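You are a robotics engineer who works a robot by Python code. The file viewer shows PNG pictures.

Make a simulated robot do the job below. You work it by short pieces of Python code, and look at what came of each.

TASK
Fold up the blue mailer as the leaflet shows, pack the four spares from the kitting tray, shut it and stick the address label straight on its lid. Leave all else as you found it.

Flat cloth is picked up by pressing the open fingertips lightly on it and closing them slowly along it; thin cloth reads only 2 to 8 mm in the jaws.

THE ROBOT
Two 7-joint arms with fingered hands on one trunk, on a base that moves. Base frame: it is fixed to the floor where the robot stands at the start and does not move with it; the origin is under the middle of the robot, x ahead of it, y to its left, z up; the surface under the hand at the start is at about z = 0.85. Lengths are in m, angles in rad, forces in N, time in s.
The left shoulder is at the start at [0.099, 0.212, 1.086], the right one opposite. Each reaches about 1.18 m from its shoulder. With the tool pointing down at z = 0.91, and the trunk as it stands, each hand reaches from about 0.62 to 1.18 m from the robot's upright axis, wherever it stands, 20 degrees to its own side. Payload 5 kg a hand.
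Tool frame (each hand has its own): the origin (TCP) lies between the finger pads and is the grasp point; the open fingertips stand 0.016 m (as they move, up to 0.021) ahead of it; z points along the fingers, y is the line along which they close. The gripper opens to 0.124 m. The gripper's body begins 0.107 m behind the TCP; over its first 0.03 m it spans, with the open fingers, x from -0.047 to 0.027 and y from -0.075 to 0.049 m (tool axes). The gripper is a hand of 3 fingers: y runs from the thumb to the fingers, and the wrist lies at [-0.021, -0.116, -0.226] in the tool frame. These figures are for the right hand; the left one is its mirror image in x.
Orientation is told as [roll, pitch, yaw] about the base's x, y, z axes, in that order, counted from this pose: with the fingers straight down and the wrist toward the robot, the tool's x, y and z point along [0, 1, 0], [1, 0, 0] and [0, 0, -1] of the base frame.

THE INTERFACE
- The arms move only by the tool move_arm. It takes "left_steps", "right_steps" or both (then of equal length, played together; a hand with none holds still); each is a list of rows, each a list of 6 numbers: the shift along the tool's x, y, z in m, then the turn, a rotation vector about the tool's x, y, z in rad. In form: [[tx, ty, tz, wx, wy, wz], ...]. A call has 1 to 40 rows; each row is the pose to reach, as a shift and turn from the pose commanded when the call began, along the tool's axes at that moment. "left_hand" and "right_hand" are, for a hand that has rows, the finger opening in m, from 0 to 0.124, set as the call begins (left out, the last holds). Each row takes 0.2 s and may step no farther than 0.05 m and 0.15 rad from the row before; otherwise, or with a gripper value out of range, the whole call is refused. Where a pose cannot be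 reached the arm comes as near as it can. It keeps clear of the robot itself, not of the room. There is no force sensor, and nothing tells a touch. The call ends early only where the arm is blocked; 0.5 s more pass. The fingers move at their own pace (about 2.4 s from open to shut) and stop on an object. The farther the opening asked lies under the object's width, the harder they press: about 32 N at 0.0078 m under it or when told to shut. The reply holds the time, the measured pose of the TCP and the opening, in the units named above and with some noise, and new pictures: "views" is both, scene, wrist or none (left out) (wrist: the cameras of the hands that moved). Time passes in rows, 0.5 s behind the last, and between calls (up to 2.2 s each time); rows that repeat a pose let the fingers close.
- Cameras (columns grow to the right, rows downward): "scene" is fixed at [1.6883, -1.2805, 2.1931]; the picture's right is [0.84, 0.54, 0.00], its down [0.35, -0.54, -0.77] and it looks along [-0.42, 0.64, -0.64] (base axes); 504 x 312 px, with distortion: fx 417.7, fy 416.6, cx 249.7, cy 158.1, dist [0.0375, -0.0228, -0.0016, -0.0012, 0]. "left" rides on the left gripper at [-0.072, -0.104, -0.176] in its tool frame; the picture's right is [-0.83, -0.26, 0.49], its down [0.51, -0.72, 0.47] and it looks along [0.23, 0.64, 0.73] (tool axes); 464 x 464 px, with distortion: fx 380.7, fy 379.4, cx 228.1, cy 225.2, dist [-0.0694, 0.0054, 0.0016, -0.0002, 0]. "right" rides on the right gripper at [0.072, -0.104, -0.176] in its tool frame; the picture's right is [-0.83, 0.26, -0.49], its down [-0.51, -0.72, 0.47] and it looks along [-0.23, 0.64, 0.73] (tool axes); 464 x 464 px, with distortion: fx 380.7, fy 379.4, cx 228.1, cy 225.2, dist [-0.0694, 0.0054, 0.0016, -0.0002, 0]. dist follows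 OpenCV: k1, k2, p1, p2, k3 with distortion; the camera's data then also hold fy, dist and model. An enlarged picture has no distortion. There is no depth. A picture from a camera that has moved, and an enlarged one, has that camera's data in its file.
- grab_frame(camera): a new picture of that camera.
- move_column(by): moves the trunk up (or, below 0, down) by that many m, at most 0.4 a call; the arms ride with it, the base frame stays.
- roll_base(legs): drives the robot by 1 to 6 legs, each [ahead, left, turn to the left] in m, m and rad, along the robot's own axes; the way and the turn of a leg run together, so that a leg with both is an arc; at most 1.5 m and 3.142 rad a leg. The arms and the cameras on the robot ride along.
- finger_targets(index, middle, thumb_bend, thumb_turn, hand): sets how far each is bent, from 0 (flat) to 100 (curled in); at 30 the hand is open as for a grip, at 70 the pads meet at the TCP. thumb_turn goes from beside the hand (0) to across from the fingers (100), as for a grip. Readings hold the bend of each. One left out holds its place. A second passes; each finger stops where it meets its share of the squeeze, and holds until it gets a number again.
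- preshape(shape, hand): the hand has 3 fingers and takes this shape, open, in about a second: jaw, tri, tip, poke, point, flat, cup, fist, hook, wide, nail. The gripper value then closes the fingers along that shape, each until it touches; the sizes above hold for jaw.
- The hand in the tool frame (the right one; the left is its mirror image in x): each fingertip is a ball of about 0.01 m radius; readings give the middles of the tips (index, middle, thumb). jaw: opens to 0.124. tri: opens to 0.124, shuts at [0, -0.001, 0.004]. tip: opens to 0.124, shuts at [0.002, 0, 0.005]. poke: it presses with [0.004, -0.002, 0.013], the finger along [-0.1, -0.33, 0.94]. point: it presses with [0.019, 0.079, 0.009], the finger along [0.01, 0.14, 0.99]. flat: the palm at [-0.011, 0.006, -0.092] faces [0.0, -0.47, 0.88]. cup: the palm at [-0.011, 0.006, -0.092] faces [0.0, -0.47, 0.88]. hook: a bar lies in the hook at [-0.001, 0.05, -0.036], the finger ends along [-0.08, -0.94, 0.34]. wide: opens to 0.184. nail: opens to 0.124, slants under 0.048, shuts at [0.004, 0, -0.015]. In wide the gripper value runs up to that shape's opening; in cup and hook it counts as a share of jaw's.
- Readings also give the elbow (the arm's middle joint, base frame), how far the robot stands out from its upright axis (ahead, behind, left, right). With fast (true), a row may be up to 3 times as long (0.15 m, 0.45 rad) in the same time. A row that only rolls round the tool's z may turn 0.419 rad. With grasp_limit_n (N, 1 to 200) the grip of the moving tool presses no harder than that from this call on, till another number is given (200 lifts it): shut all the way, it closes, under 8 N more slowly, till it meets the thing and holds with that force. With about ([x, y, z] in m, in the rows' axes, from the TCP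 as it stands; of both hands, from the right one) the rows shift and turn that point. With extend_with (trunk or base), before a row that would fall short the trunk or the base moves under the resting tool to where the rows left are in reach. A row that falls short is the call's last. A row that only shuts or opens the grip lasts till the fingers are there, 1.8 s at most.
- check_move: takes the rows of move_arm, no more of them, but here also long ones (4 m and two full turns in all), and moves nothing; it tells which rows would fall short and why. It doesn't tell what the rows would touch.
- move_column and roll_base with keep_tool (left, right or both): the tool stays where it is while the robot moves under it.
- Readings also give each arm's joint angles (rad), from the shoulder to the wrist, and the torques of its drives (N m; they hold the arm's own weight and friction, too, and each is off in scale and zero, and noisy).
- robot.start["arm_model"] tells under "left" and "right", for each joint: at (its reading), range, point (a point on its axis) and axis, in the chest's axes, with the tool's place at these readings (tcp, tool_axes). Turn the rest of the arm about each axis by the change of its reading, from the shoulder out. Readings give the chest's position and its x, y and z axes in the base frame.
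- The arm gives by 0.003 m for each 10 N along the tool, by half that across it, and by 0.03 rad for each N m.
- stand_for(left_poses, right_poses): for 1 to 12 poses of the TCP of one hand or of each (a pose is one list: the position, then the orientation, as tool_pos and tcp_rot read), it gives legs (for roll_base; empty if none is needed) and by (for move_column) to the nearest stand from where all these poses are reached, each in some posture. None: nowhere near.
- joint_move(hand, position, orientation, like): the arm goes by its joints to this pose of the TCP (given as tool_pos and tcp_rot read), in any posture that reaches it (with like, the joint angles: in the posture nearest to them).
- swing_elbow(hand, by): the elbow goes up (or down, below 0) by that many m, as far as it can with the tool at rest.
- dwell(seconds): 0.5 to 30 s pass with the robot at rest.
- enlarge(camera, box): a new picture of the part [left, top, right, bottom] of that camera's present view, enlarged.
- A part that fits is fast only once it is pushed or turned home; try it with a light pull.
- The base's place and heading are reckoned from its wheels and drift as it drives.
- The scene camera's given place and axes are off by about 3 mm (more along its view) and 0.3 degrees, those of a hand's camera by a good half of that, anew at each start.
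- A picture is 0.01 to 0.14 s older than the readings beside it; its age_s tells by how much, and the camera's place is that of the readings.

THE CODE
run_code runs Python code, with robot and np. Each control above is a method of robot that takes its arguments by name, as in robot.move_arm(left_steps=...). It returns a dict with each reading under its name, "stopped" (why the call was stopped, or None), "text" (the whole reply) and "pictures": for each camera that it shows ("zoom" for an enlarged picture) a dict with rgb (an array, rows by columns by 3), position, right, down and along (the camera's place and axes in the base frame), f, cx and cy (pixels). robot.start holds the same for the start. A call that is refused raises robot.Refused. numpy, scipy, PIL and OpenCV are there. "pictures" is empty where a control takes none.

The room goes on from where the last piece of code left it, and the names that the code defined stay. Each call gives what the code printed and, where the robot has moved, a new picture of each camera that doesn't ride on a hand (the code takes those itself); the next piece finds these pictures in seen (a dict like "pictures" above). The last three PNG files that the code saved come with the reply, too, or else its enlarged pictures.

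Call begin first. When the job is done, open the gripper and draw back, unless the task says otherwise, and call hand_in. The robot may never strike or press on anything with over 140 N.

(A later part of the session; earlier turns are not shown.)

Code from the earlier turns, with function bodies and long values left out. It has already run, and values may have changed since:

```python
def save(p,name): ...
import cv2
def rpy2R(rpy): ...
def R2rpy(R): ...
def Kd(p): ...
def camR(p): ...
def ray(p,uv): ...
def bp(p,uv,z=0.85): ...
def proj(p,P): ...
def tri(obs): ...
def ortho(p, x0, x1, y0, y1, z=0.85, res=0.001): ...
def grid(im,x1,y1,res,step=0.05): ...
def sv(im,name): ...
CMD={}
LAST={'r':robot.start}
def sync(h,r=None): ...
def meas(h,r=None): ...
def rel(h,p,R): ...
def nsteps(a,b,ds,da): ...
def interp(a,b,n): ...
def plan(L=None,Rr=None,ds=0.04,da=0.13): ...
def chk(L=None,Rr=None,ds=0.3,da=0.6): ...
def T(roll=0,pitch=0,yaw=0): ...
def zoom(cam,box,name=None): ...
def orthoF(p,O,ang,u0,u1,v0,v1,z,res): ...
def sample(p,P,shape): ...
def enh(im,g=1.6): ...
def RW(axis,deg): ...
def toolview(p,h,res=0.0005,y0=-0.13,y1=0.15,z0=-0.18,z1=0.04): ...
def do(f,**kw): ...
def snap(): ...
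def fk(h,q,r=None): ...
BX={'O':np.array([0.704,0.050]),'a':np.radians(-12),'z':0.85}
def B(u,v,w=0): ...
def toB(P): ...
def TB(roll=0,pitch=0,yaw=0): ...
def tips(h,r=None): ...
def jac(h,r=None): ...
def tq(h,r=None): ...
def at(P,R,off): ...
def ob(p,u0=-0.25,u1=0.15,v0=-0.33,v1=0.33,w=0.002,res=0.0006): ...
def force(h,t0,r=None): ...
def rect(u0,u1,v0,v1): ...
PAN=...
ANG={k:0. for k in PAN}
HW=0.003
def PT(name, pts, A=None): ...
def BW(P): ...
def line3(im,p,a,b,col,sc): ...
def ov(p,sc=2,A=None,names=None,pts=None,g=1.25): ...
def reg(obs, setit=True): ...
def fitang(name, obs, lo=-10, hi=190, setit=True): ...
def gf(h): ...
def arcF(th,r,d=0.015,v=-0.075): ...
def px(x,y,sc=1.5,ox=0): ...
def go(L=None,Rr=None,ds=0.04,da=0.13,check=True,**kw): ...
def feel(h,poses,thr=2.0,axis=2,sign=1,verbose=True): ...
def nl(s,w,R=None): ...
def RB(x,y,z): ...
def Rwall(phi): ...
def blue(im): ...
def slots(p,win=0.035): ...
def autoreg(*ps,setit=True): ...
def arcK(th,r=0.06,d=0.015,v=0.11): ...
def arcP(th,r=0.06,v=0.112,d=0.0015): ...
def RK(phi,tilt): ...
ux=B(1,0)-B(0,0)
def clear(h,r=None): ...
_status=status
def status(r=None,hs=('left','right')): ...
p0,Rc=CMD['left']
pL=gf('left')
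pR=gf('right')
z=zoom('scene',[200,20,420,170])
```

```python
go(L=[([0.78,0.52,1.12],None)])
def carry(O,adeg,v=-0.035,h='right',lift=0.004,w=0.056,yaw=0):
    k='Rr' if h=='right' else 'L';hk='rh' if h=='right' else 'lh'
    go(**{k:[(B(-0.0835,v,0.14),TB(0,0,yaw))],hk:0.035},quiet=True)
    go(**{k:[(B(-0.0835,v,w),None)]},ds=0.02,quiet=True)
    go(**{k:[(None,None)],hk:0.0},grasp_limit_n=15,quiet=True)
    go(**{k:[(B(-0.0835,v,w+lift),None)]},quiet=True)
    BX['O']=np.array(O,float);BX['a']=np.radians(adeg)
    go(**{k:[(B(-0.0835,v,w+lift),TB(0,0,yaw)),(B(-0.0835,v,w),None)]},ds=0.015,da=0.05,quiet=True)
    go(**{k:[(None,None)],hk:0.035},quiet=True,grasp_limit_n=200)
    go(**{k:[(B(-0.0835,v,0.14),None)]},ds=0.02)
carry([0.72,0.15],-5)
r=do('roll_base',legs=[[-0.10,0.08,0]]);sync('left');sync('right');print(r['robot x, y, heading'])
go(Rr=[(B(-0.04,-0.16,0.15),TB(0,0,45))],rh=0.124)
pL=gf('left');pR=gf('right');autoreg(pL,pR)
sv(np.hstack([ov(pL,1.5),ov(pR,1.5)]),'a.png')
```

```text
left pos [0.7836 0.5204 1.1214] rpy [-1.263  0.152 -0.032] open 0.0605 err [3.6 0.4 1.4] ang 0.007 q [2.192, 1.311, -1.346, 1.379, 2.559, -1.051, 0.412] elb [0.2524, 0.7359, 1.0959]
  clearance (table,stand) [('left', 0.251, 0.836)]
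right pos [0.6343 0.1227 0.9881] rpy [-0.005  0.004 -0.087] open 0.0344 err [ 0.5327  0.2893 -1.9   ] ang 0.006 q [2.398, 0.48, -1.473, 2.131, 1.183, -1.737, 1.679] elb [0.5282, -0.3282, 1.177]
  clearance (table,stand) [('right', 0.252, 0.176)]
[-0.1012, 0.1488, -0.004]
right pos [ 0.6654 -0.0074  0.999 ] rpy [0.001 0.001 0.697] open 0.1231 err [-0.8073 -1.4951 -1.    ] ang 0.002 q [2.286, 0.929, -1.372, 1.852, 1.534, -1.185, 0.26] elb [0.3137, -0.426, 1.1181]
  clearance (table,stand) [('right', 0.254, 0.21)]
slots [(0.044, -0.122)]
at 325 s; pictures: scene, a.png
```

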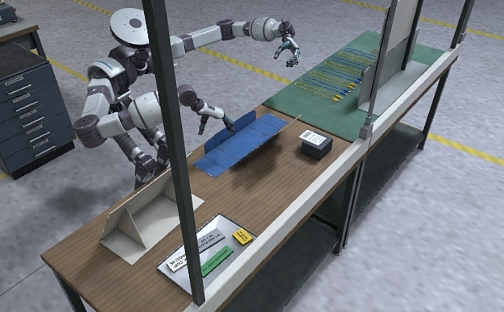

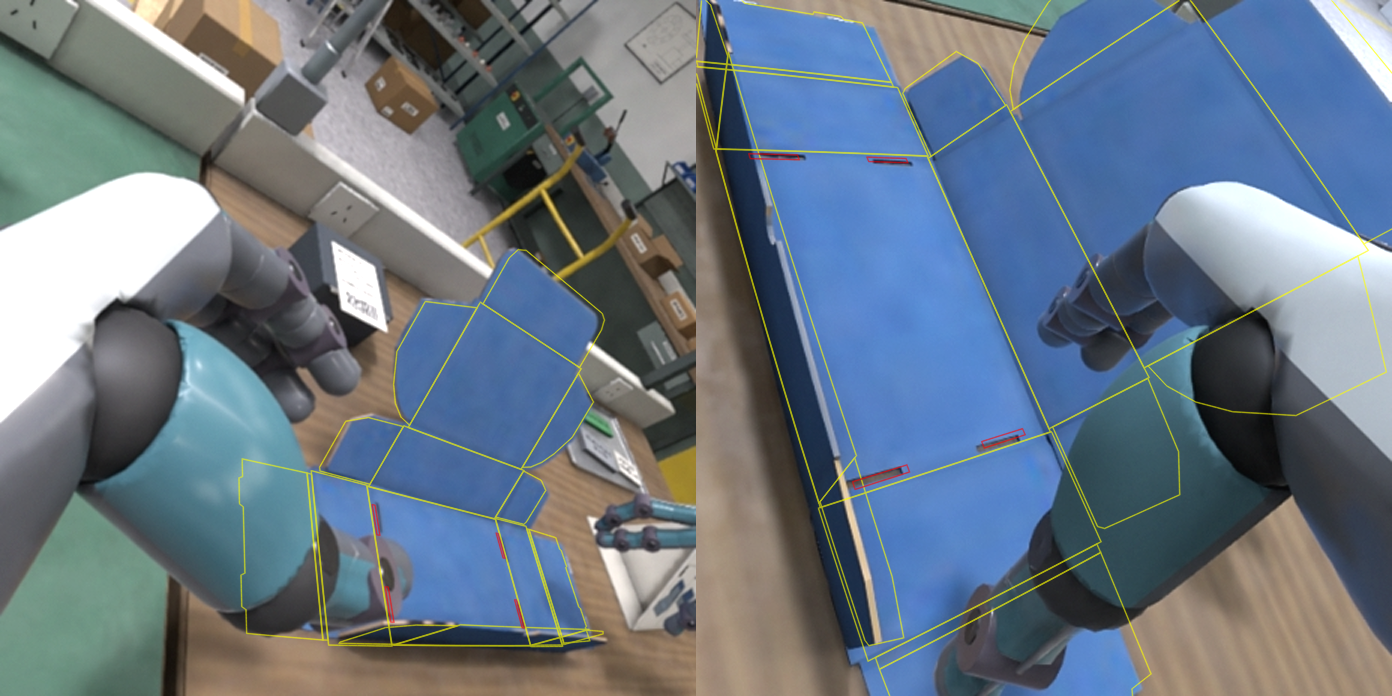

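```python
def zoomat(h,P,half=70):
    p=gf(h) if h!='scene' else seen['scene']
    c=proj(p,P)[0];W,H=(464,464) if h!='scene' else (504,312)
    c=np.clip(c,[half,half],[W-half,H-half])
    return zoom(h,[c[0]-half,c[1]-half,c[0]+half,c[1]+half])
def zreg(*pairs):
    ps=[]
    for h,s in pairs:
        p=gf(h);uv=proj(p,[B(-0.08,s*0.122),B(0.08,s*0.122)]);half=int(np.clip(np.abs(uv[0]-uv[1]).max()/2+15,45,200))
        c=np.clip(uv.mean(0),half,464-half);ps.append(zoom(h,[c[0]-half,c[1]-half,c[0]+half,c[1]+half]))
    autoreg(*ps);return ps
ps=zreg(('right',1),('right',-1),('left',1))
sv(np.hstack([ov(p,1.2) for p in ps]),'a.png')
R_=RK(80,18)
chk(L=[(arcP(65)+(B(0,0.15)-B(0,0))+[0,0,0.06],R_),(arcP(65),R_),(arcP(90),RK(90,18)),(arcP(135),RK(95,18))])
```

```text
slots [(0.044, 0.122), (-0.044, 0.122), (0.044, -0.122), (0.044, 0.122)]
O [0.7191 0.1481] a -7.32052263660874 shift [-0.0008 -0.002 ] res mm [0.7068 1.8316 0.594  1.865 ]
every row is in reach
left fingertips at the last pose, as now bent (base frame): [[0.813, 0.241, 0.905], [0.815, 0.248, 0.883], [0.734, 0.257, 0.891]]
at 325 s; pictures: scene, a.png
```

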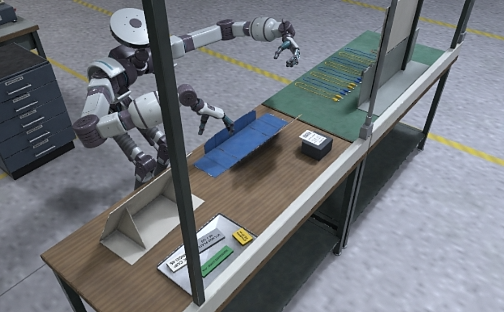

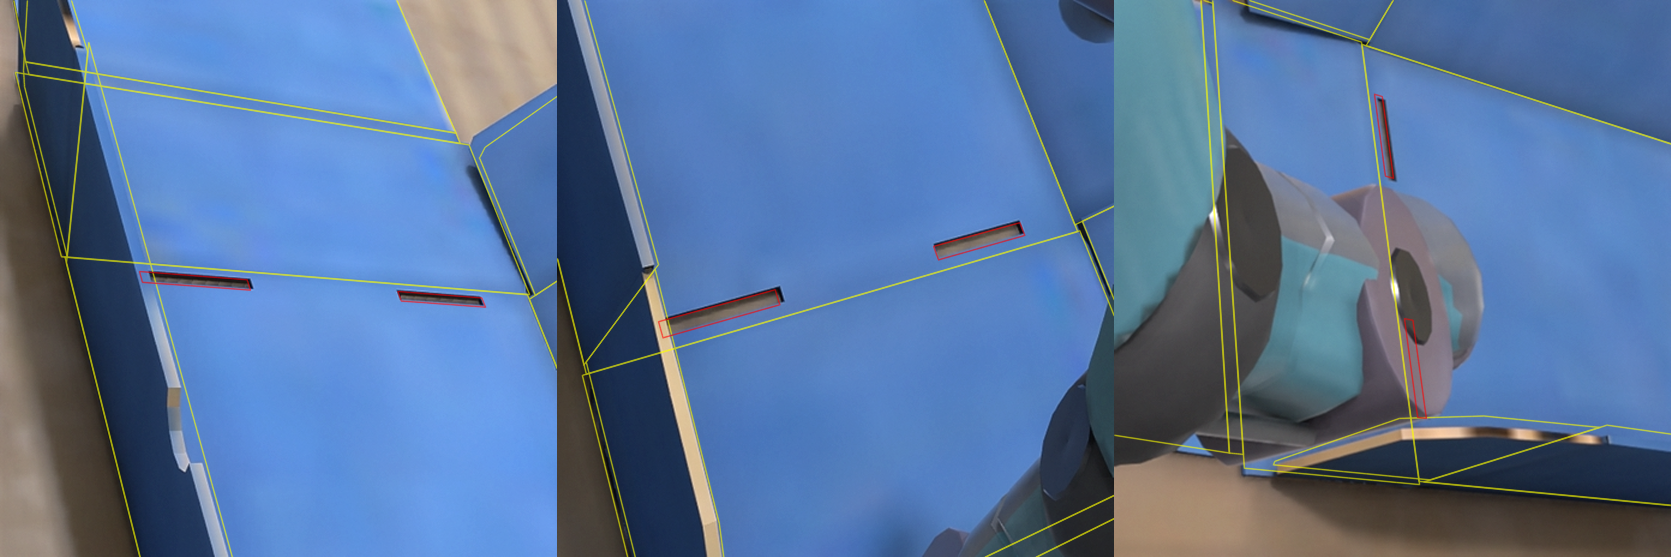

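```python
def hand_sph(h,op,tipsT=None):
    f=lambda tab:np.array([np.interp(op,[0,0.04,0.124],[t[k] for t in tab]) for k in(0,1)])
    S=[]
    def cap(n,a,b,ra,rb,k=4):
        for t in np.linspace(0,1,k):S.append((n,np.array(a)*(1-t)+np.array(b)*t,ra*(1-t)+rb*t))
    pip=f([(0.043,-0.04),(0.056,-0.04),(0.069,-0.043)]);dip=f([(0.028,-0.009),(0.046,-0.009),(0.073,-0.013)]);tip=f([(0.009,0.005),(0.029,0.005),(0.0715,0.0045)])
    for n,x in(('idx',0.009),('mid',-0.016)):
        cap(n+'1',(x,0.047,-0.092),(x,*pip),0.012,0.012,5);cap(n+'2',(x,*pip),(x,*dip),0.012,0.011,3);S.append((n+'T',np.array([x,*tip]),0.0105))
    mcp=f([(-0.036,-0.058),(-0.048,-0.06),(-0.052,-0.062)]);ip=f([(-0.017,-0.015),(-0.041,-0.015),(-0.065,-0.018)]);tt=f([(-0.009,0.003),(-0.031,0.004),(-0.072,0.002)])
    cap('th1',(0,-0.032,-0.108),(0,*(mcp+[0.003,-0.012])),0.021,0.019,3);cap('th2',(0,*mcp),(0,*ip),0.015,0.012,4);S.append(('thT',np.array([0,*tt]),0.0105))
    for x in(0.012,-0.018):cap('palm',(x,0.033,-0.1),(x-0.008,-0.07,-0.16),0.018,0.022,7)
    cap('wrist',(-0.021,-0.092,-0.195),(-0.021,-0.149,-0.27),0.04,0.055,4)
    cap('cam',(0.03,-0.104,-0.19),(0.072,-0.108,-0.182),0.015,0.024,3)
    if h=='left': S=[(n,p*[-1,1,1],r) for n,p,r in S]
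    return S
def pdist(P,W):
    # points to planar polygon
    n=np.cross(W[1]-W[0],W[2]-W[0])
    if np.linalg.norm(n)<1e-9:n=np.cross(W[1]-W[0],W[3]-W[0])
    n/=np.linalg.norm(n);e1=(W[1]-W[0]);e1/=np.linalg.norm(e1);e2=np.cross(n,e1)
    E=np.array([e1,e2]).T;poly=((W-W[0])@E*1000).astype(np.float32);q=(P-W[0])@E*1000;hh=(P-W[0])@n
    d=np.array([max(0,-cv2.pointPolygonTest(poly,(float(a),float(b)),True)) for a,b in q])/1000
    return np.hypot(d,hh)
def hclear(h,pose,op,A=None,lim=0.008,S=None,skip=()):
    S=[s for s in (S or hand_sph(h,op)) if s[0] not in skip];P=np.array([pose[0]+pose[1]@s[1] for s in S]);rr=np.array([s[2] for s in S]);out={}
    def add(n,d):
        for s,x in zip(S,d):
            if x<lim: out[(s[0],n)]=min(out.get((s[0],n),1),x)
    for n in PAN:
        W=BW(PT(n,[(a,b,-0.0015) for a,b in PAN[n][3]],A));add(n,pdist(P,W)-rr-0.0015)
    add('table',np.hypot(np.maximum(0.539+0.1*P[:,1]-P[:,0],0),np.maximum(P[:,2]-0.85,0))-rr)
    lo=np.array([0.98,0.225,0.85]);hi=np.array([1.13,0.35,0.93]);add('disp',np.linalg.norm(np.maximum(np.maximum(lo-P,P-hi),0),axis=1)-rr)
    add('stand',pdist(P,np.array([[0.616,-0.293,0.85],[0.766,-0.293,1.115],[0.738,-0.712,1.115],[0.59,-0.712,0.85]]))-rr)
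    return ' '.join('%s/%s:%.0f'%(a,b,x*1000) for (a,b),x in sorted(out.items(),key=lambda t:t[1]))
ANG['F']=89
for tilt in(12,18):
  for th,phi,op in[(54,70,0.04),(54,70,0.0),(75,80,0),(90,85,0),(110,90,0),(125,95,0),(138,95,0),(138,105,0)]:
    print(tilt,th,phi,hclear('left',(arcP(th,0.058,0.113),RK(phi,tilt)),op,{'K':th},lim=0.012))
```

```text
12 54 70 palm/eKL:3 mid2/table:10 mid1/table:12
12 54 70 idxT/K:-5 thT/K:-4 midT/K:1 idxT/lid:2 palm/eKL:3 th2/eKL:5 th2/K:5 thT/eKL:6 midT/eKL:7 idxT/wL:8 idxT/eKL:8 idx2/K:11 idx2/eKL:11 idx2/lid:12
12 75 80 idxT/K:-4 thT/K:-3 midT/K:-1 idxT/lid:4 th2/eKL:4 th2/K:4 palm/eKL:5 midT/eKL:5 thT/eKL:6 idxT/eKL:9 idxT/wL:10
12 90 85 midT/K:-4 thT/K:-3 idxT/K:-2 th2/eKL:3 th2/K:4 midT/eKL:4 palm/eKL:6 idxT/lid:6 thT/eKL:6 idxT/eKL:9 idxT/wL:12 thT/lid:12
12 110 90 midT/K:-9 thT/K:-3 idxT/K:-1 th2/eKL:1 th2/K:2 midT/eKL:2 thT/eKL:6 palm/eKL:7 th1/eKL:7 th2/lid:9 idxT/lid:9 mid2/K:9 mid2/eKL:9 thT/lid:9 th2/wL:10 idxT/eKL:10
12 125 95 midT/K:-11 thT/K:-4 th2/eKL:-1 idxT/K:-0 th2/K:-0 midT/eKL:2 th1/eKL:3 mid2/K:5 mid2/eKL:5 thT/eKL:5 th2/lid:6 th2/wL:7 palm/eKL:7 thT/lid:8 idxT/eKL:11 idxT/lid:11 thT/wL:12
12 138 95 midT/K:-7 thT/K:-5 th2/eKL:-3 th2/K:-3 mid2/K:-1 mid2/eKL:-1 idxT/K:-0 th1/eKL:0 th2/wL:3 th2/lid:3 midT/eKL:3 thT/eKL:5 thT/lid:6 palm/eKL:6 thT/wL:10 th1/wL:10 idxT/eKL:11 wrist/table:11
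12 138 105 wrist/table:-14 midT/K:-10 thT/K:-4 th2/eKL:-2 th2/K:-1 wrist/IL:-1 idxT/K:-1 th1/eKL:0 midT/eKL:3 mid2/K:4 mid2/eKL:4 thT/eKL:5 th2/lid:6 th2/wL:6 thT/lid:7 palm/eKL:9 palm/IL:9 idxT/eKL:11 thT/wL:11 idxT/lid:11 palm/table:12
18 54 70 palm/eKL:4 mid2/table:12
18 54 70 idxT/K:-5 thT/K:-4 midT/K:1 idxT/lid:2 palm/eKL:4 th2/K:5 th2/eKL:5 midT/eKL:6 thT/eKL:6 idxT/eKL:8 idxT/wL:8 idx2/K:10 idx2/eKL:11 idx2/lid:11 idx2/wL:11
18 75 80 idxT/K:-3 thT/K:-3 midT/K:-1 midT/eKL:4 idxT/lid:5 th2/eKL:5 th2/K:5 palm/eKL:5 thT/eKL:6 idxT/eKL:9 idxT/wL:11
18 90 85 midT/K:-4 thT/K:-3 idxT/K:-2 midT/eKL:2 th2/eKL:3 th2/K:3 thT/eKL:6 idxT/lid:7 palm/eKL:7 idxT/eKL:10 th2/lid:11 thT/lid:12
18 110 90 midT/K:-9 thT/K:-3 idxT/K:-1 midT/eKL:1 th2/eKL:1 th2/K:1 thT/eKL:6 th2/lid:7 th1/eKL:7 th2/wL:9 palm/eKL:9 idxT/lid:9 mid2/eKL:10 mid2/K:10 thT/lid:10 idxT/eKL:11
18 125 95 midT/K:-11 thT/K:-4 th2/eKL:-1 th2/K:-1 idxT/K:-1 midT/eKL:1 th1/eKL:3 th2/lid:5 th2/wL:5 thT/eKL:5 mid2/eKL:6 mid2/K:6 thT/lid:8 th1/wL:9 idxT/eKL:11 palm/eKL:11 idxT/lid:11
18 138 95 midT/K:-7 thT/K:-5 th2/eKL:-5 th2/K:-4 idxT/K:-1 th2/wL:-0 mid2/eKL:-0 mid2/K:-0 th1/eKL:1 midT/eKL:2 th2/lid:2 th1/wL:4 thT/eKL:5 thT/lid:6 thT/wL:10 idxT/eKL:11 palm/eKL:11
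18 138 105 midT/K:-10 thT/K:-4 th2/eKL:-3 th2/K:-2 idxT/K:-1 th1/eKL:-1 midT/eKL:1 th2/wL:4 th2/lid:4 mid2/K:5 mid2/eKL:5 thT/eKL:5 thT/lid:7 th1/wL:9 thT/wL:11 idxT/eKL:11 idxT/lid:11
at 325 s; pictures: none, as the robot has not moved
```

```python
ANG['K']=53
Rh=TB(0,0,15);Ph=B(0.0,-0.262,0.013)
for th in (90,115,138): print(hclear('right',(Ph,Rh),0.11,{'K':th},lim=0.02))
vx=B(0,1)-B(0,0);ux=B(1,0)-B(0,0)
R_=RK(72,15);P=arcP(53,0.061,0.113)
go(L=[(P-R_[:,2]*0.15+[0,0,0.03],R_),(P-R_[:,2]*0.13,R_)],Rr=[(B(0,-0.262,0.15),Rh),(B(0,-0.262,0.035),Rh)],lh=0.045,rh=0.11)
go(Rr=[(Ph,Rh)],ds=0.006)
pL=gf('left');sv(ov(pL,1.5,pts=[P]),'a.png')
```

```text
idxT/IR:-5 midT/IR:-5 thT/IR:-3 idxT/table:-2 midT/table:-2 thT/table:0 idxT/pR:10 idx2/IR:11 mid2/IR:11 idx2/table:14 mid2/table:14 th2/IR:16 idxT/SR:16 idx2/pR:18 th2/table:18
idxT/IR:-5 midT/IR:-5 thT/IR:-3 idxT/table:-2 midT/table:-2 thT/table:0 idxT/pR:10 idx2/IR:11 mid2/IR:11 idx2/table:14 mid2/table:14 th2/IR:16 idxT/SR:16 idx2/pR:18 th2/table:18 idx1/eKR:20 idx2/eKR:20
idxT/IR:-5 midT/IR:-5 thT/IR:-3 idxT/table:-2 midT/table:-2 thT/table:0 idxT/pR:10 idx2/IR:11 mid2/IR:11 idx2/table:14 mid2/table:14 th2/IR:16 idxT/SR:16 idx2/pR:18 th2/table:18
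left pos [0.8703 0.3673 0.9351] rpy [-1.294  0.3   -0.043] open 0.0458 err [ 1.8952 -2.1633  0.6395] ang 0.004 q [1.997, 0.805, -1.346, 1.101, 2.428, -0.827, 0.48] elb [0.3465, 0.6827, 1.0139]
right pos [ 0.6863 -0.1131  0.8835] rpy [0.002 0.    0.134] open 0.1096 err [ 0.6091 -1.3519 -1.5   ] ang 0.002 q [2.194, 1.065, -1.494, 1.932, 1.133, -1.164, 0.817] elb [0.2618, -0.4647, 1.0799]
  clearance (table,stand) [('left', 0.072, 0.79), ('right', 0.151, 0.127)]
right pos [ 0.6869 -0.1118  0.8687] rpy [-0.001 -0.014  0.134] open 0.1092 err [ 1.2091 -0.0519  5.7   ] ang 0.014 q [2.164, 1.066, -1.496, 1.939, 1.093, -1.138, 0.834] elb [0.2619, -0.4631, 1.0726]
  clearance (table,stand) [('right', 0.133, 0.124)]
at 329 s; pictures: scene, a.png
```

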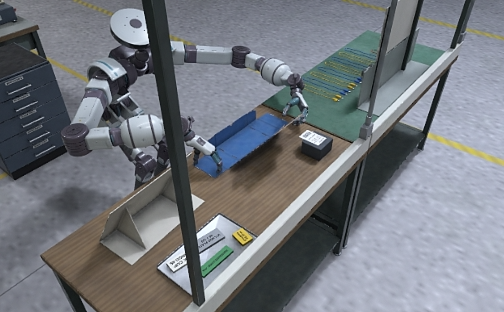

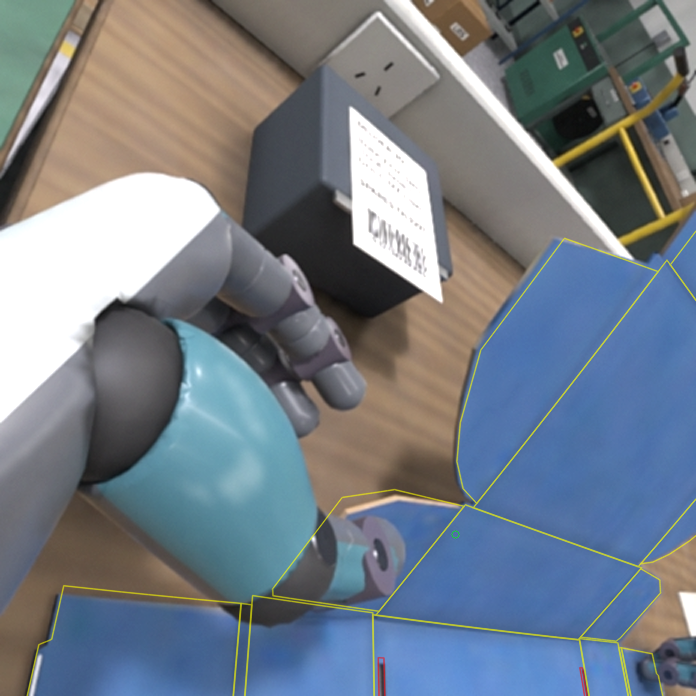

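```python
ANG['eKL']=7
for s in (0.13,0.1,0.08,0.05,0.02,0): print(s,hclear('left',(P+vx*s+[0,0,0.003],R_),0.055))
go(L=[(P+vx*0.125+[0,0,0.003],R_)],lh=0.055,ds=0.01)
go(L=[(P+[0,0,0.003],R_),(P,R_)],ds=0.012)
p1=gf('left')
r=go(L=[(None,None)],lh=0.0,grasp_limit_n=200);print(toB(tips('left')),r['left_fingertips'],r['left_bend'])
p2=gf('left');sv(np.hstack([ov(p1,1.5),ov(p2,1.5)]),'a.png')
```

```text
0.13 
0.1 
0.08 
0.05 
0.02 
0 palm/eKL:7
left pos [0.8699 0.3678 0.9036] rpy [-1.295  0.3   -0.043] open 0.0539 err [ 1.5678 -1.0975 -0.214 ] ang 0.003 q [1.944, 0.794, -1.319, 1.084, 2.428, -0.822, 0.438] elb [0.344, 0.6774, 0.9956]
  clearance (table,stand) [('left', 0.04, 0.792)]
left pos [0.8522 0.2453 0.8997] rpy [-1.295  0.3   -0.043] open 0.0539 err [-0.2047  0.3836 -1.114 ] ang 0.003 q [1.977, 0.742, -1.417, 1.271, 2.328, -0.602, 0.623] elb [0.3619, 0.6548, 1.0005]
  clearance (table,stand) [('left', 0.037, 0.667)]
left pos [0.854  0.2446 0.899 ] rpy [-1.295  0.303 -0.042] open 0.0033 err [ 1.5953 -0.3164 -1.814 ] ang 0.002 q [1.977, 0.74, -1.417, 1.269, 2.328, -0.604, 0.623] elb [0.3641, 0.6584, 1.0016]
  clearance (table,stand) [('left', 0.037, 0.667)]
[[0.1341 0.1066 0.0524]
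 [0.1223 0.1141 0.0328]
 [0.1117 0.1085 0.0532]] [[-0.0086, 0.0104, 0.0052], [0.0149, 0.0057, 0.003], [-0.0019, -0.011, 0.0031]] [69.0, 71.0, 68.0, 100.0]
at 336 s; pictures: scene, a.png
```

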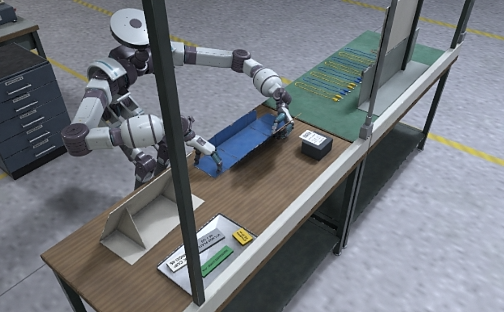

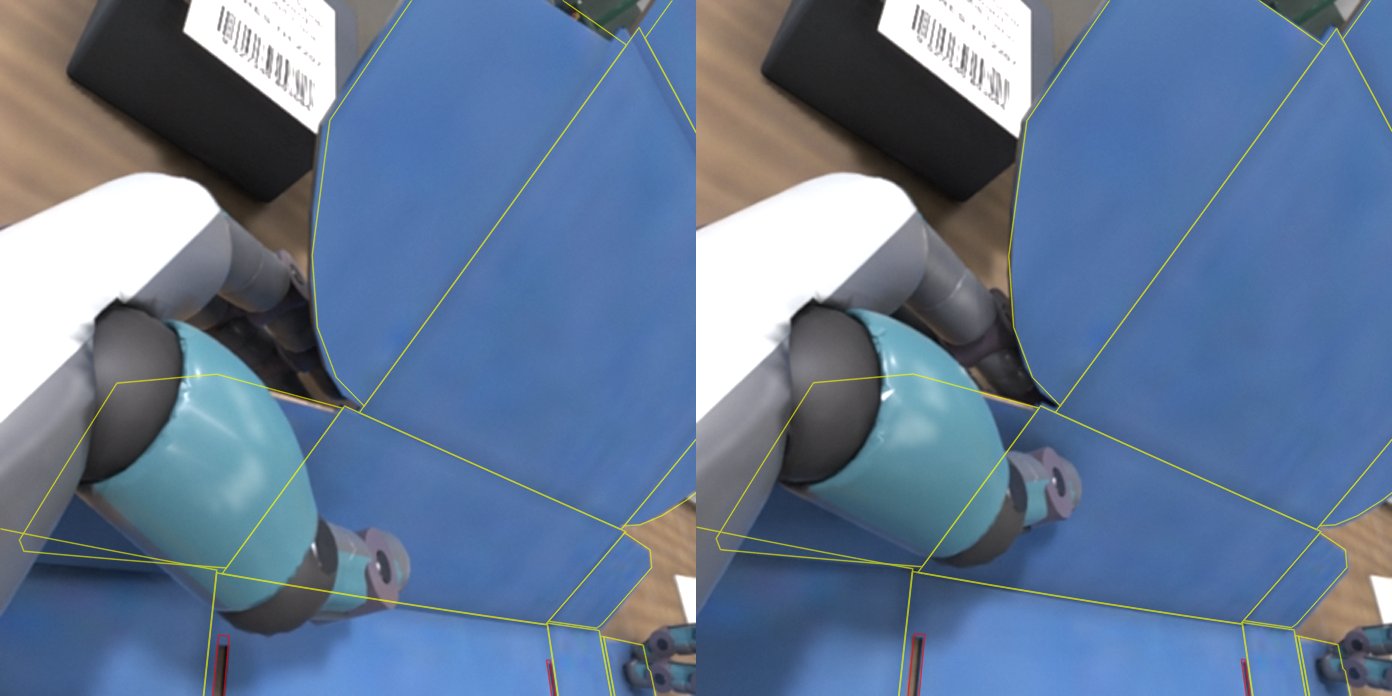

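```python
t0=tq('left')
for th,phi,rr in[(56,73,0.057),(66,79,0.056),(76,85,0.055),(88,91,0.055),(100,96,0.055)]:
    r=go(L=[(arcP(th,rr,0.113),RK(phi,16))],ds=0.006,da=0.04,quiet=True)
    print(th,'err',((meas('left')[0]-CMD['left'][0])*1000).round(1),'F',(-force('left',t0)).round(1),toB(tips('left'))[[0,2]].ravel(),clear('left'))
    if r['stopped']:break
pL=gf('left');pR=gf('right')
sv(np.hstack([ov(pL,1.5,{'K':100}),ov(pR,1.5,{'K':100})]),'a.png');zq=zoom('scene',[190,70,330,190],'b.png')
```

```text
56 err [ 0.1 -1.5  3.6] F [ 3.8 -1.   6.1] [0.1281 0.1061 0.0548 0.1081 0.1068 0.0556] (np.float64(0.04), np.float64(0.668))
66 err [1.5 0.2 3.2] F [ 6.2 -1.2  5.8] [0.12   0.1076 0.0596 0.0999 0.1089 0.0586] (np.float64(0.037), np.float64(0.67))
76 err [ 1.4 -0.9  2.8] F [ 9.3 -1.2  6.4] [0.1097 0.106  0.0634 0.0902 0.108  0.0599] (np.float64(0.03), np.float64(0.673))
88 err [2.1 0.4 3.6] F [16.6 -5.6  7.9] [0.0975 0.1081 0.0678 0.0793 0.1096 0.0617] (np.float64(0.025), np.float64(0.676))
100 err [ 1.7 -0.5  3.7] F [18.2 -5.3  7.8] [0.0839 0.1062 0.068  0.068  0.1107 0.0613] (np.float64(0.018), np.float64(0.679))
at 342 s; pictures: scene, a.png, b.png
```

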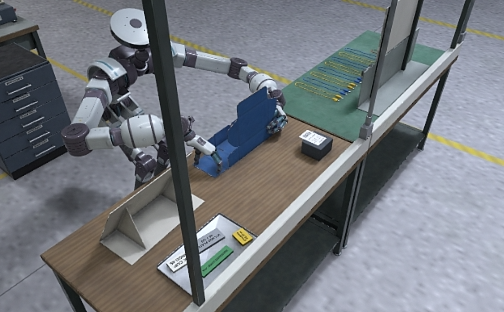

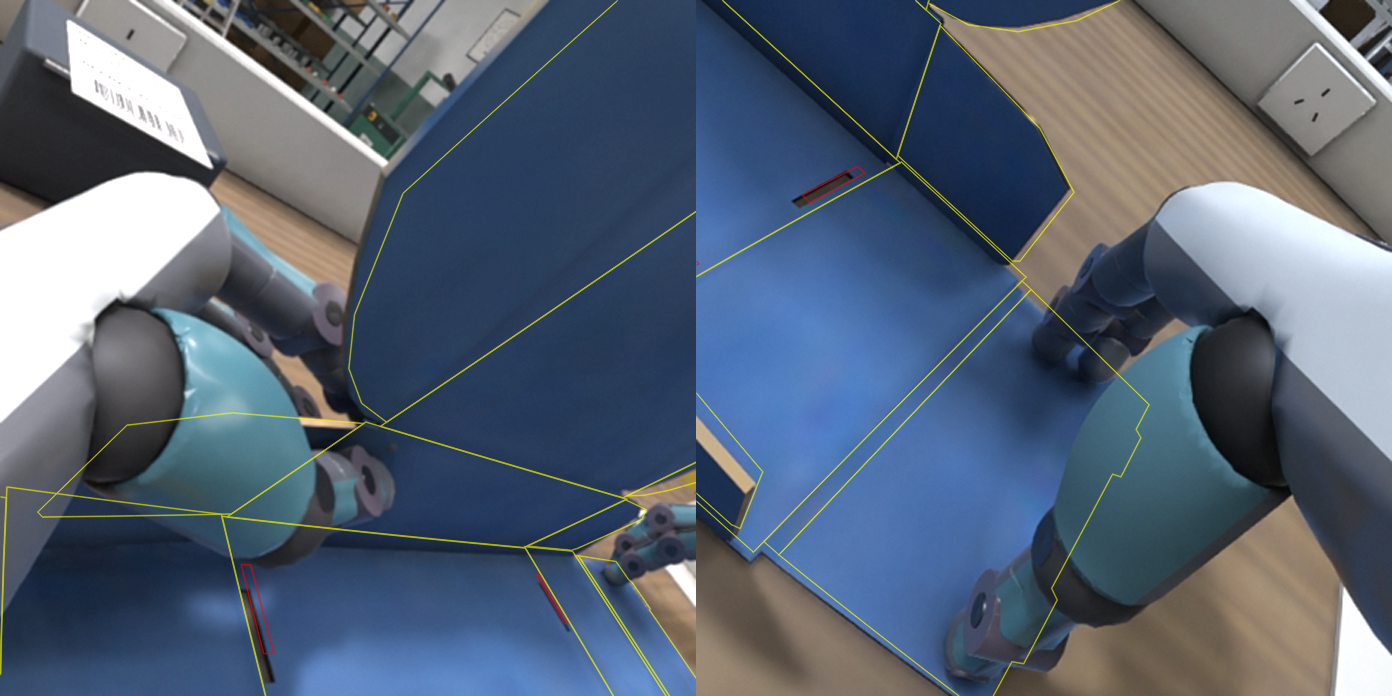

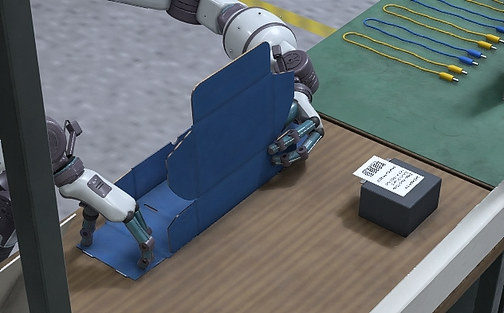

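```python
reg([(pL,px(245,590),(.061,.122,HW)),(pL,px(271,682),(.027,.122,HW)),(pL,px(569,629),(.027,-.122,HW)),(pR,px(795,204,ox=696),(.027,-.122,HW)),(pR,px(850,176,ox=696),(.061,-.122,HW))])
print(toB(CMD['left'][0]),toB(meas('left')[0]))
q=toB(CMD['left'][0]);v0=q[1]
r=go(L=[(B(q[0],q[1],0.052),RK(92,24))],ds=0.003,da=0.04)
print((-force('left',t0)).round(1),toB(tips('left')),r['left_fingertips'])
```

```text
O [0.7116 0.1495] a -6.270041549595587 shift [-0.0076  0.0004] res mm [1.3892 0.9654 1.2309 0.7854 2.106 ]
[0.0835 0.1111 0.0574] [0.0853 0.1108 0.0611]
left pos [0.8085 0.2502 0.9108] rpy [-1.167 -0.043 -0.119] open 0.002 err [ 1.7026 -0.5755  8.8   ] ang 0.019 q [1.878, 0.831, -1.288, 1.44, 2.274, -0.51, 0.298] elb [0.329, 0.6894, 0.9791]
  clearance (table,stand) [('left', 0.045, 0.671)]
[10.4 -2.3 17. ] [[0.094  0.1045 0.0654]
 [0.0935 0.1141 0.0465]
 [0.0775 0.1083 0.0609]] [[-0.0063, 0.009, 0.004], [0.0148, 0.0075, 0.0026], [-0.0014, -0.0078, 0.0021]]
at 343 s; pictures: scene
```

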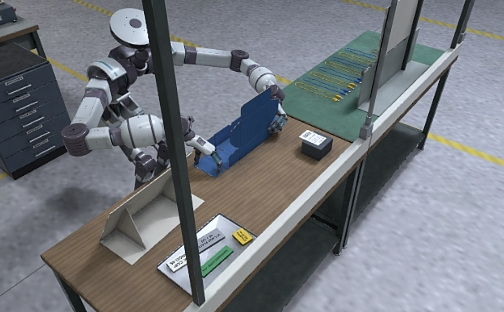

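```python
r=do('finger_targets',middle=45,hand='left');print(r['left_fingertips'],r['left_bend'],(-force('left',t0)).round(1),((meas('left')[0]-CMD['left'][0])*1000).round(1))
for th,phi,rr in[(100,93,0.049),(110,95,0.049),(120,96,0.049)]:
    r=go(L=[(arcP(th,rr,v0),RK(phi,24))],ds=0.004,da=0.04,quiet=True)
    print(th,'err',((meas('left')[0]-CMD['left'][0])*1000).round(1),'F',(-force('left',t0)).round(1),toB(tips('left'))[[0,2]].ravel(),clear('left'))
    if r['stopped']:break
pL=gf('left');pR=gf('right')
sv(np.hstack([ov(pL,1.5,{'K':118}),ov(pR,1.5,{'K':118})]),'a.png');zq=zoom('scene',[190,70,330,190],'b.png')
```

```text
[[-0.0119, 0.0103, 0.0051], [0.0139, 0.0431, 0.0037], [-0.0034, -0.0069, 0.0019]] [70.0, 49.0, 72.0, 100.0] [ 7.5 -1.4 11.3] [0.3 0.4 5.8]
100 err [1.4 1.1 5.4] F [ 7.2 -1.2 11.5] [0.086  0.1028 0.0663 0.0697 0.1088 0.0599] (np.float64(0.041), np.float64(0.672))
110 err [2.3 0.4 6.3] F [ 9.  -3.1 13.5] [0.0777 0.1028 0.0661 0.062  0.1094 0.0579] (np.float64(0.037), np.float64(0.673))
120 err [0.3 0.3 7. ] F [ 5.8 -1.8 16.3] [0.067  0.1022 0.0647 0.0529 0.1097 0.0525] (np.float64(0.032), np.float64(0.675))
at 348 s; pictures: scene, a.png, b.png
```

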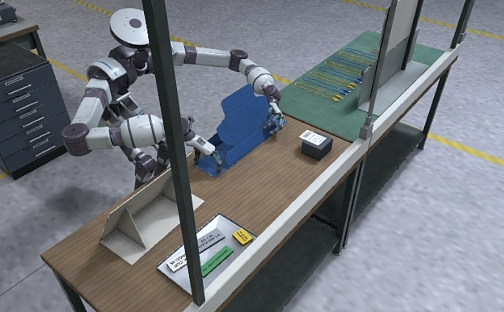

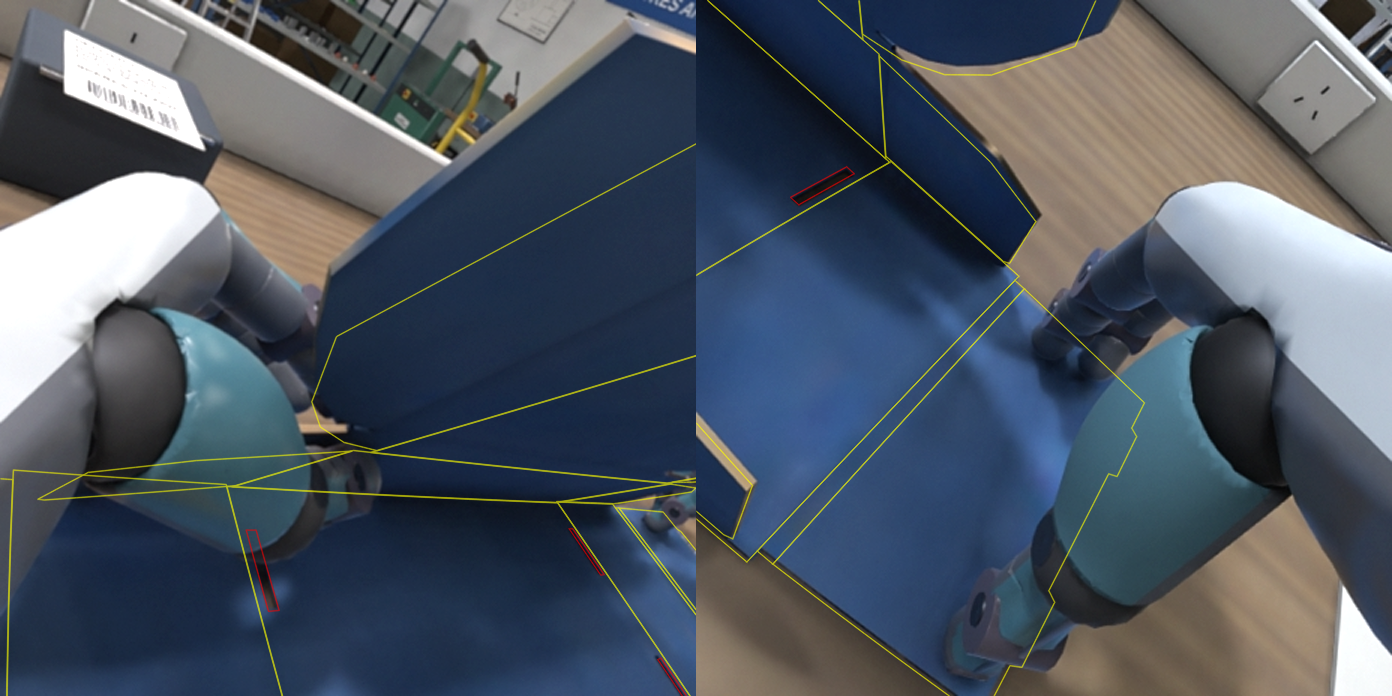

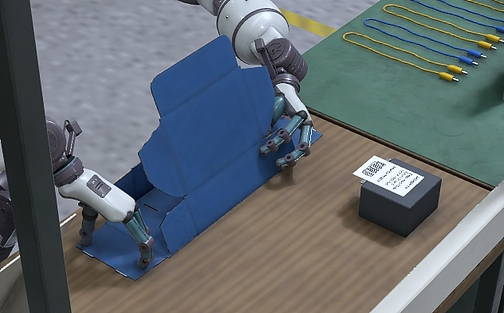

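```python
fitang('K',[(pR,px(1040,215,ox=696),(.145,-.203)),(pR,px(897,48,ox=696),(.161,-.1255))])
for th,phi,rr in[(130,96,0.0495),(138,96,0.05),(144,96,0.0505)]:
    r=go(L=[(arcP(th,rr,v0),RK(phi,26))],ds=0.004,da=0.04,quiet=True)
    print(th,'err',((meas('left')[0]-CMD['left'][0])*1000).round(1),'F',(-force('left',t0)).round(1),toB(tips('left'))[[0,2]].ravel(),clear('left'))
    if r['stopped']:break
pL=gf('left');pR=gf('right')
sv(np.hstack([ov(pL,1.5,{'K':135}),ov(pR,1.5,{'K':135})]),'a.png');zq=zoom('scene',[190,70,330,190],'b.png')
```

```text
K 113.5 res mm 1.9
130 err [1.2 0.6 3.8] F [ 6.3 -4.2 10.2] [0.0595 0.1027 0.0551 0.0496 0.113  0.0412] (np.float64(0.033), np.float64(0.672))
138 err [0.3 1.4 1.9] F [ 5.5 -2.8 10.4] [0.053  0.1035 0.0489 0.0437 0.1146 0.035 ] (np.float64(0.026), np.float64(0.672))
144 err [1.3 0.4 5.4] F [13.5 -5.3 11. ] [0.0503 0.1026 0.0487 0.0417 0.1138 0.0338] (np.float64(0.025), np.float64(0.672))
at 350 s; pictures: scene, a.png, b.png
```

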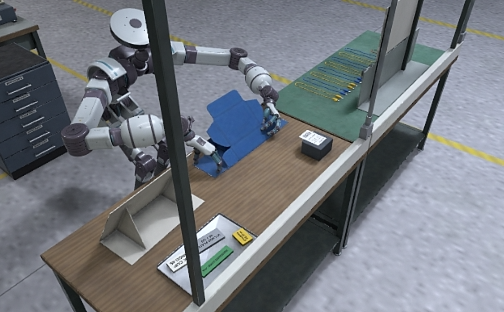

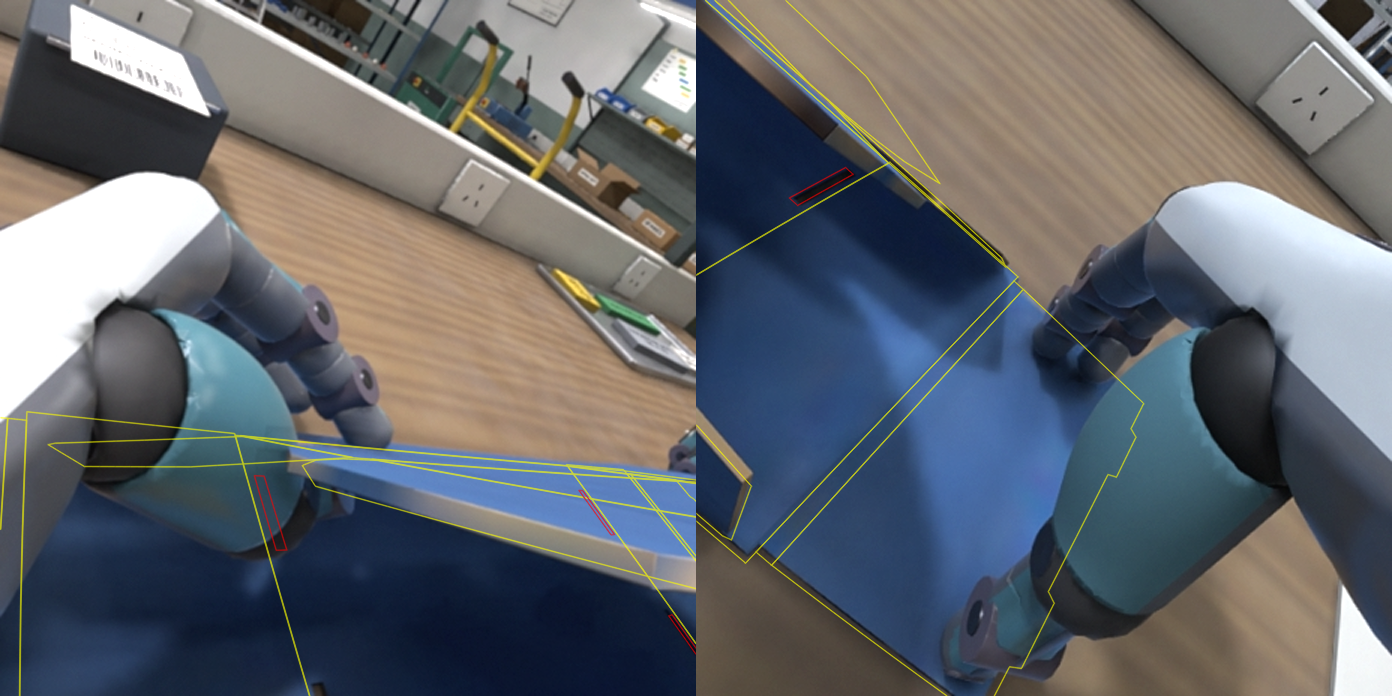

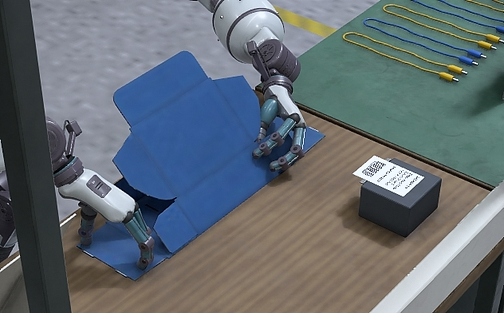

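```python
r=go(L=[(arcP(th,rr,v0),RK(phi,tl)) for th,phi,rr,tl in[(132,96,0.05,26),(120,95,0.05,25),(108,93,0.052,23),(98,91,0.054,20),(90,90,0.057,18)]],ds=0.005,da=0.04)
r=go(L=[(None,None)],lh=0.05)
r=go(L=[(CMD['left'][0]+[0,0,0.004],None)],lh=0.05)
pL=gf('left');pR=gf('right');ANG['K']=90
sv(np.hstack([ov(pL,1.5),ov(pR,1.5)]),'a.png');zq=zoom('scene',[190,70,330,190],'b.png')
```

```text
left pos [0.8049 0.2488 0.9083] rpy [-1.256  0.001 -0.109] open 0.0063 err [-1.856 -1.98  -1.7  ] ang 0.001 q [1.841, 0.827, -1.264, 1.436, 2.353, -0.501, 0.293] elb [0.3269, 0.6914, 0.9686]
  clearance (table,stand) [('left', 0.03, 0.672)]
left pos [0.8093 0.2498 0.9099] rpy [-1.256 -0.001 -0.109] open 0.05 err [ 2.544 -0.98  -0.1  ] ang 0.001 q [1.841, 0.826, -1.26, 1.431, 2.353, -0.506, 0.29] elb [0.3269, 0.6914, 0.9686]
  clearance (table,stand) [('left', 0.032, 0.673)]
left pos [0.8096 0.2497 0.9124] rpy [-1.256 -0.001 -0.109] open 0.05 err [ 2.844 -1.08  -1.6  ] ang 0.001 q [1.845, 0.827, -1.262, 1.435, 2.351, -0.506, 0.297] elb [0.3255, 0.6912, 0.9674]
  clearance (table,stand) [('left', 0.034, 0.672)]
at 358 s; pictures: scene, a.png, b.png
```

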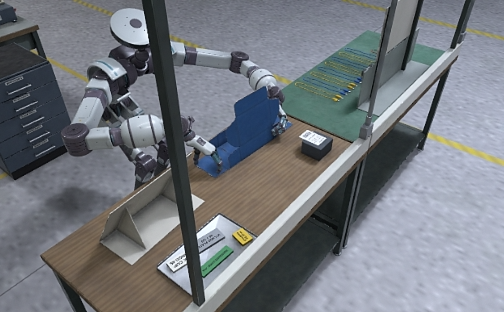

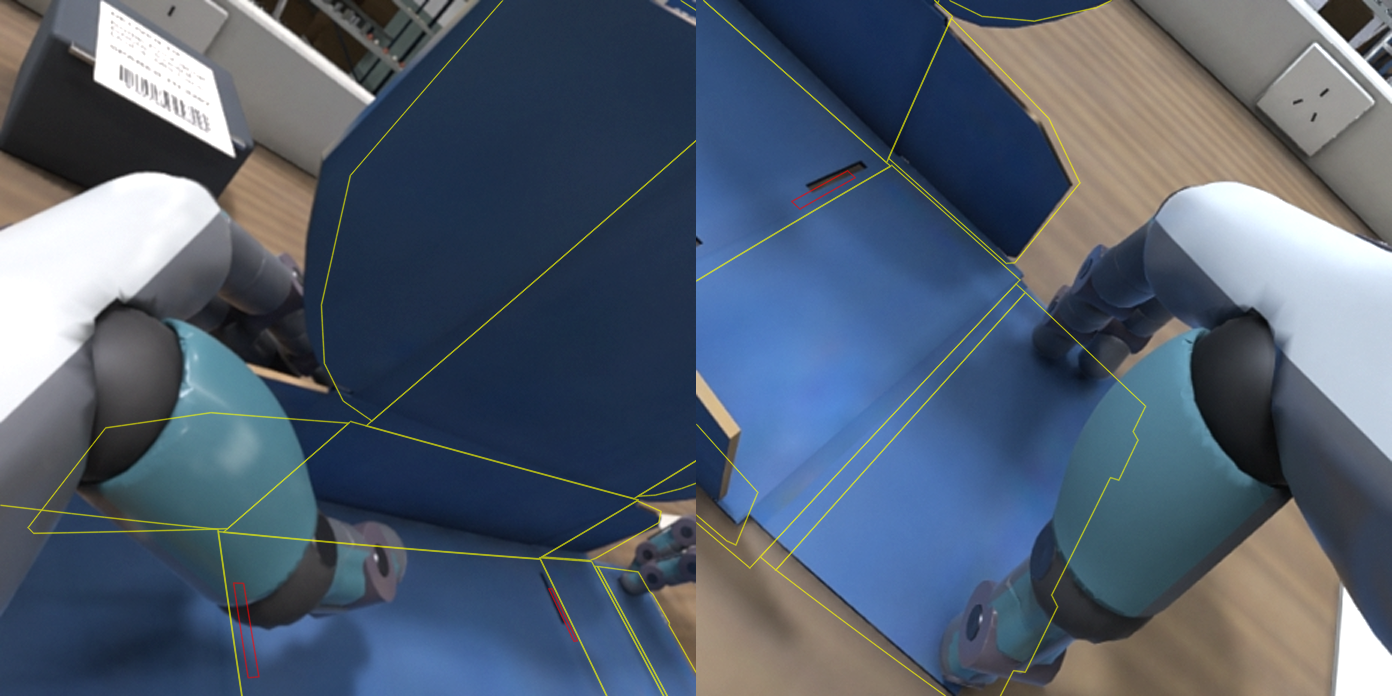

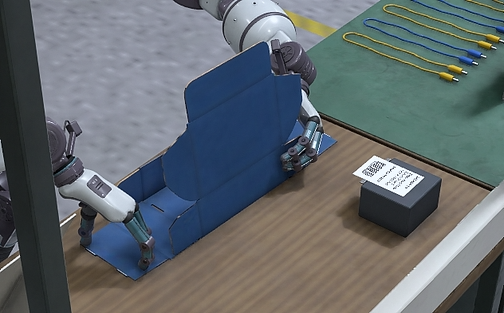

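```python
p0,Rc=CMD['left'];vx=B(0,1)-B(0,0)
go(L=[(p0+vx*0.12+[0,0,0.01],None),(p0+vx*0.2+[0,0,0.1],None)],Rr=[(CMD['right'][0]+[0,0,0.02],None),(B(-0.04,-0.22,0.16),TB(0,0,50))],ds=0.02,lh=0.07)
pL=gf('left');pR=gf('right')
ps=zreg(('right',1),('right',-1),('left',1))
sv(np.hstack([ov(pL,1.5),ov(pR,1.5)]),'a.png')
```

```text
left pos [0.8288 0.4513 1.0121] rpy [-1.256  0.001 -0.109] open 0.0692 err [ 0.201   1.7163 -1.9   ] ang 0.001 q [1.92, 0.93, -1.126, 1.159, 2.466, -0.909, 0.183] elb [0.3006, 0.7256, 1.0114]
right pos [ 0.6492 -0.0639  1.0077] rpy [0.003 0.002 0.766] open 0.1099 err [ 1.3665  0.9545 -2.3   ] ang 0.005 q [2.274, 1.028, -1.344, 1.85, 1.641, -1.197, 0.084] elb [0.2731, -0.4539, 1.1153]
  clearance (table,stand) [('left', 0.131, 0.872), ('right', 0.265, 0.175)]
slots [(0.044, 0.122), (0.044, -0.122)]
O [0.732  0.1499] a -10.084807315707565 shift [0.0202 0.0027] res mm [0.8269 0.5877]
at 362 s; pictures: scene, a.png
```

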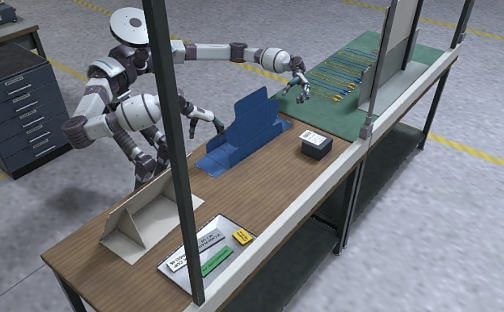

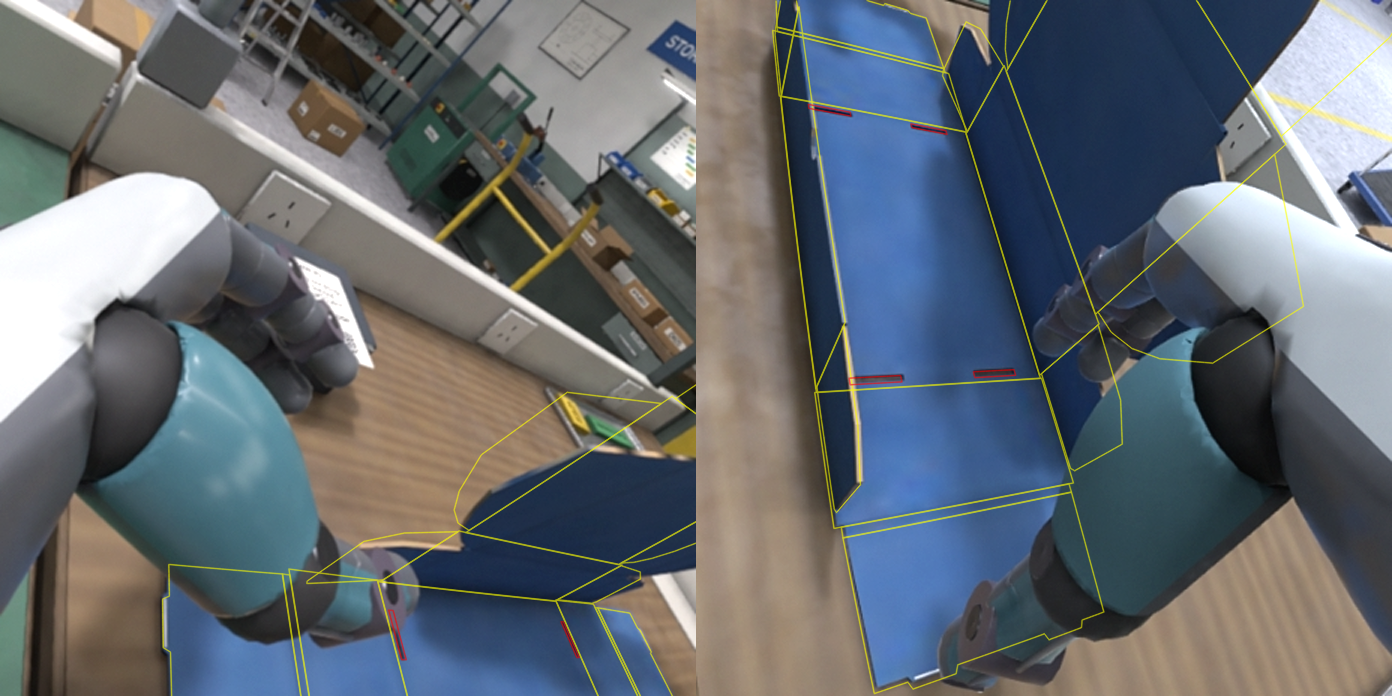

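```python
fitang('K',[(pL,px(461,548),(.161,.1255)),(pR,px(989,64,ox=696),(.161,.1255))])
fitang('lid',[(pR,px(1226,132,ox=696),(.322,.118)),(pL,px(556,463),(.292,.189))],lo=-40,hi=40)
zq=zoom('scene',[190,70,330,190])
sv(np.hstack([ov(pL,1.5),ov(pR,1.5)]),'a.png');sv(ov(zq,2),'b.png')
```

```text
K 99.0 res mm 1.1
lid -40.0 res mm 112.7
at 362 s; pictures: a.png, b.png
```

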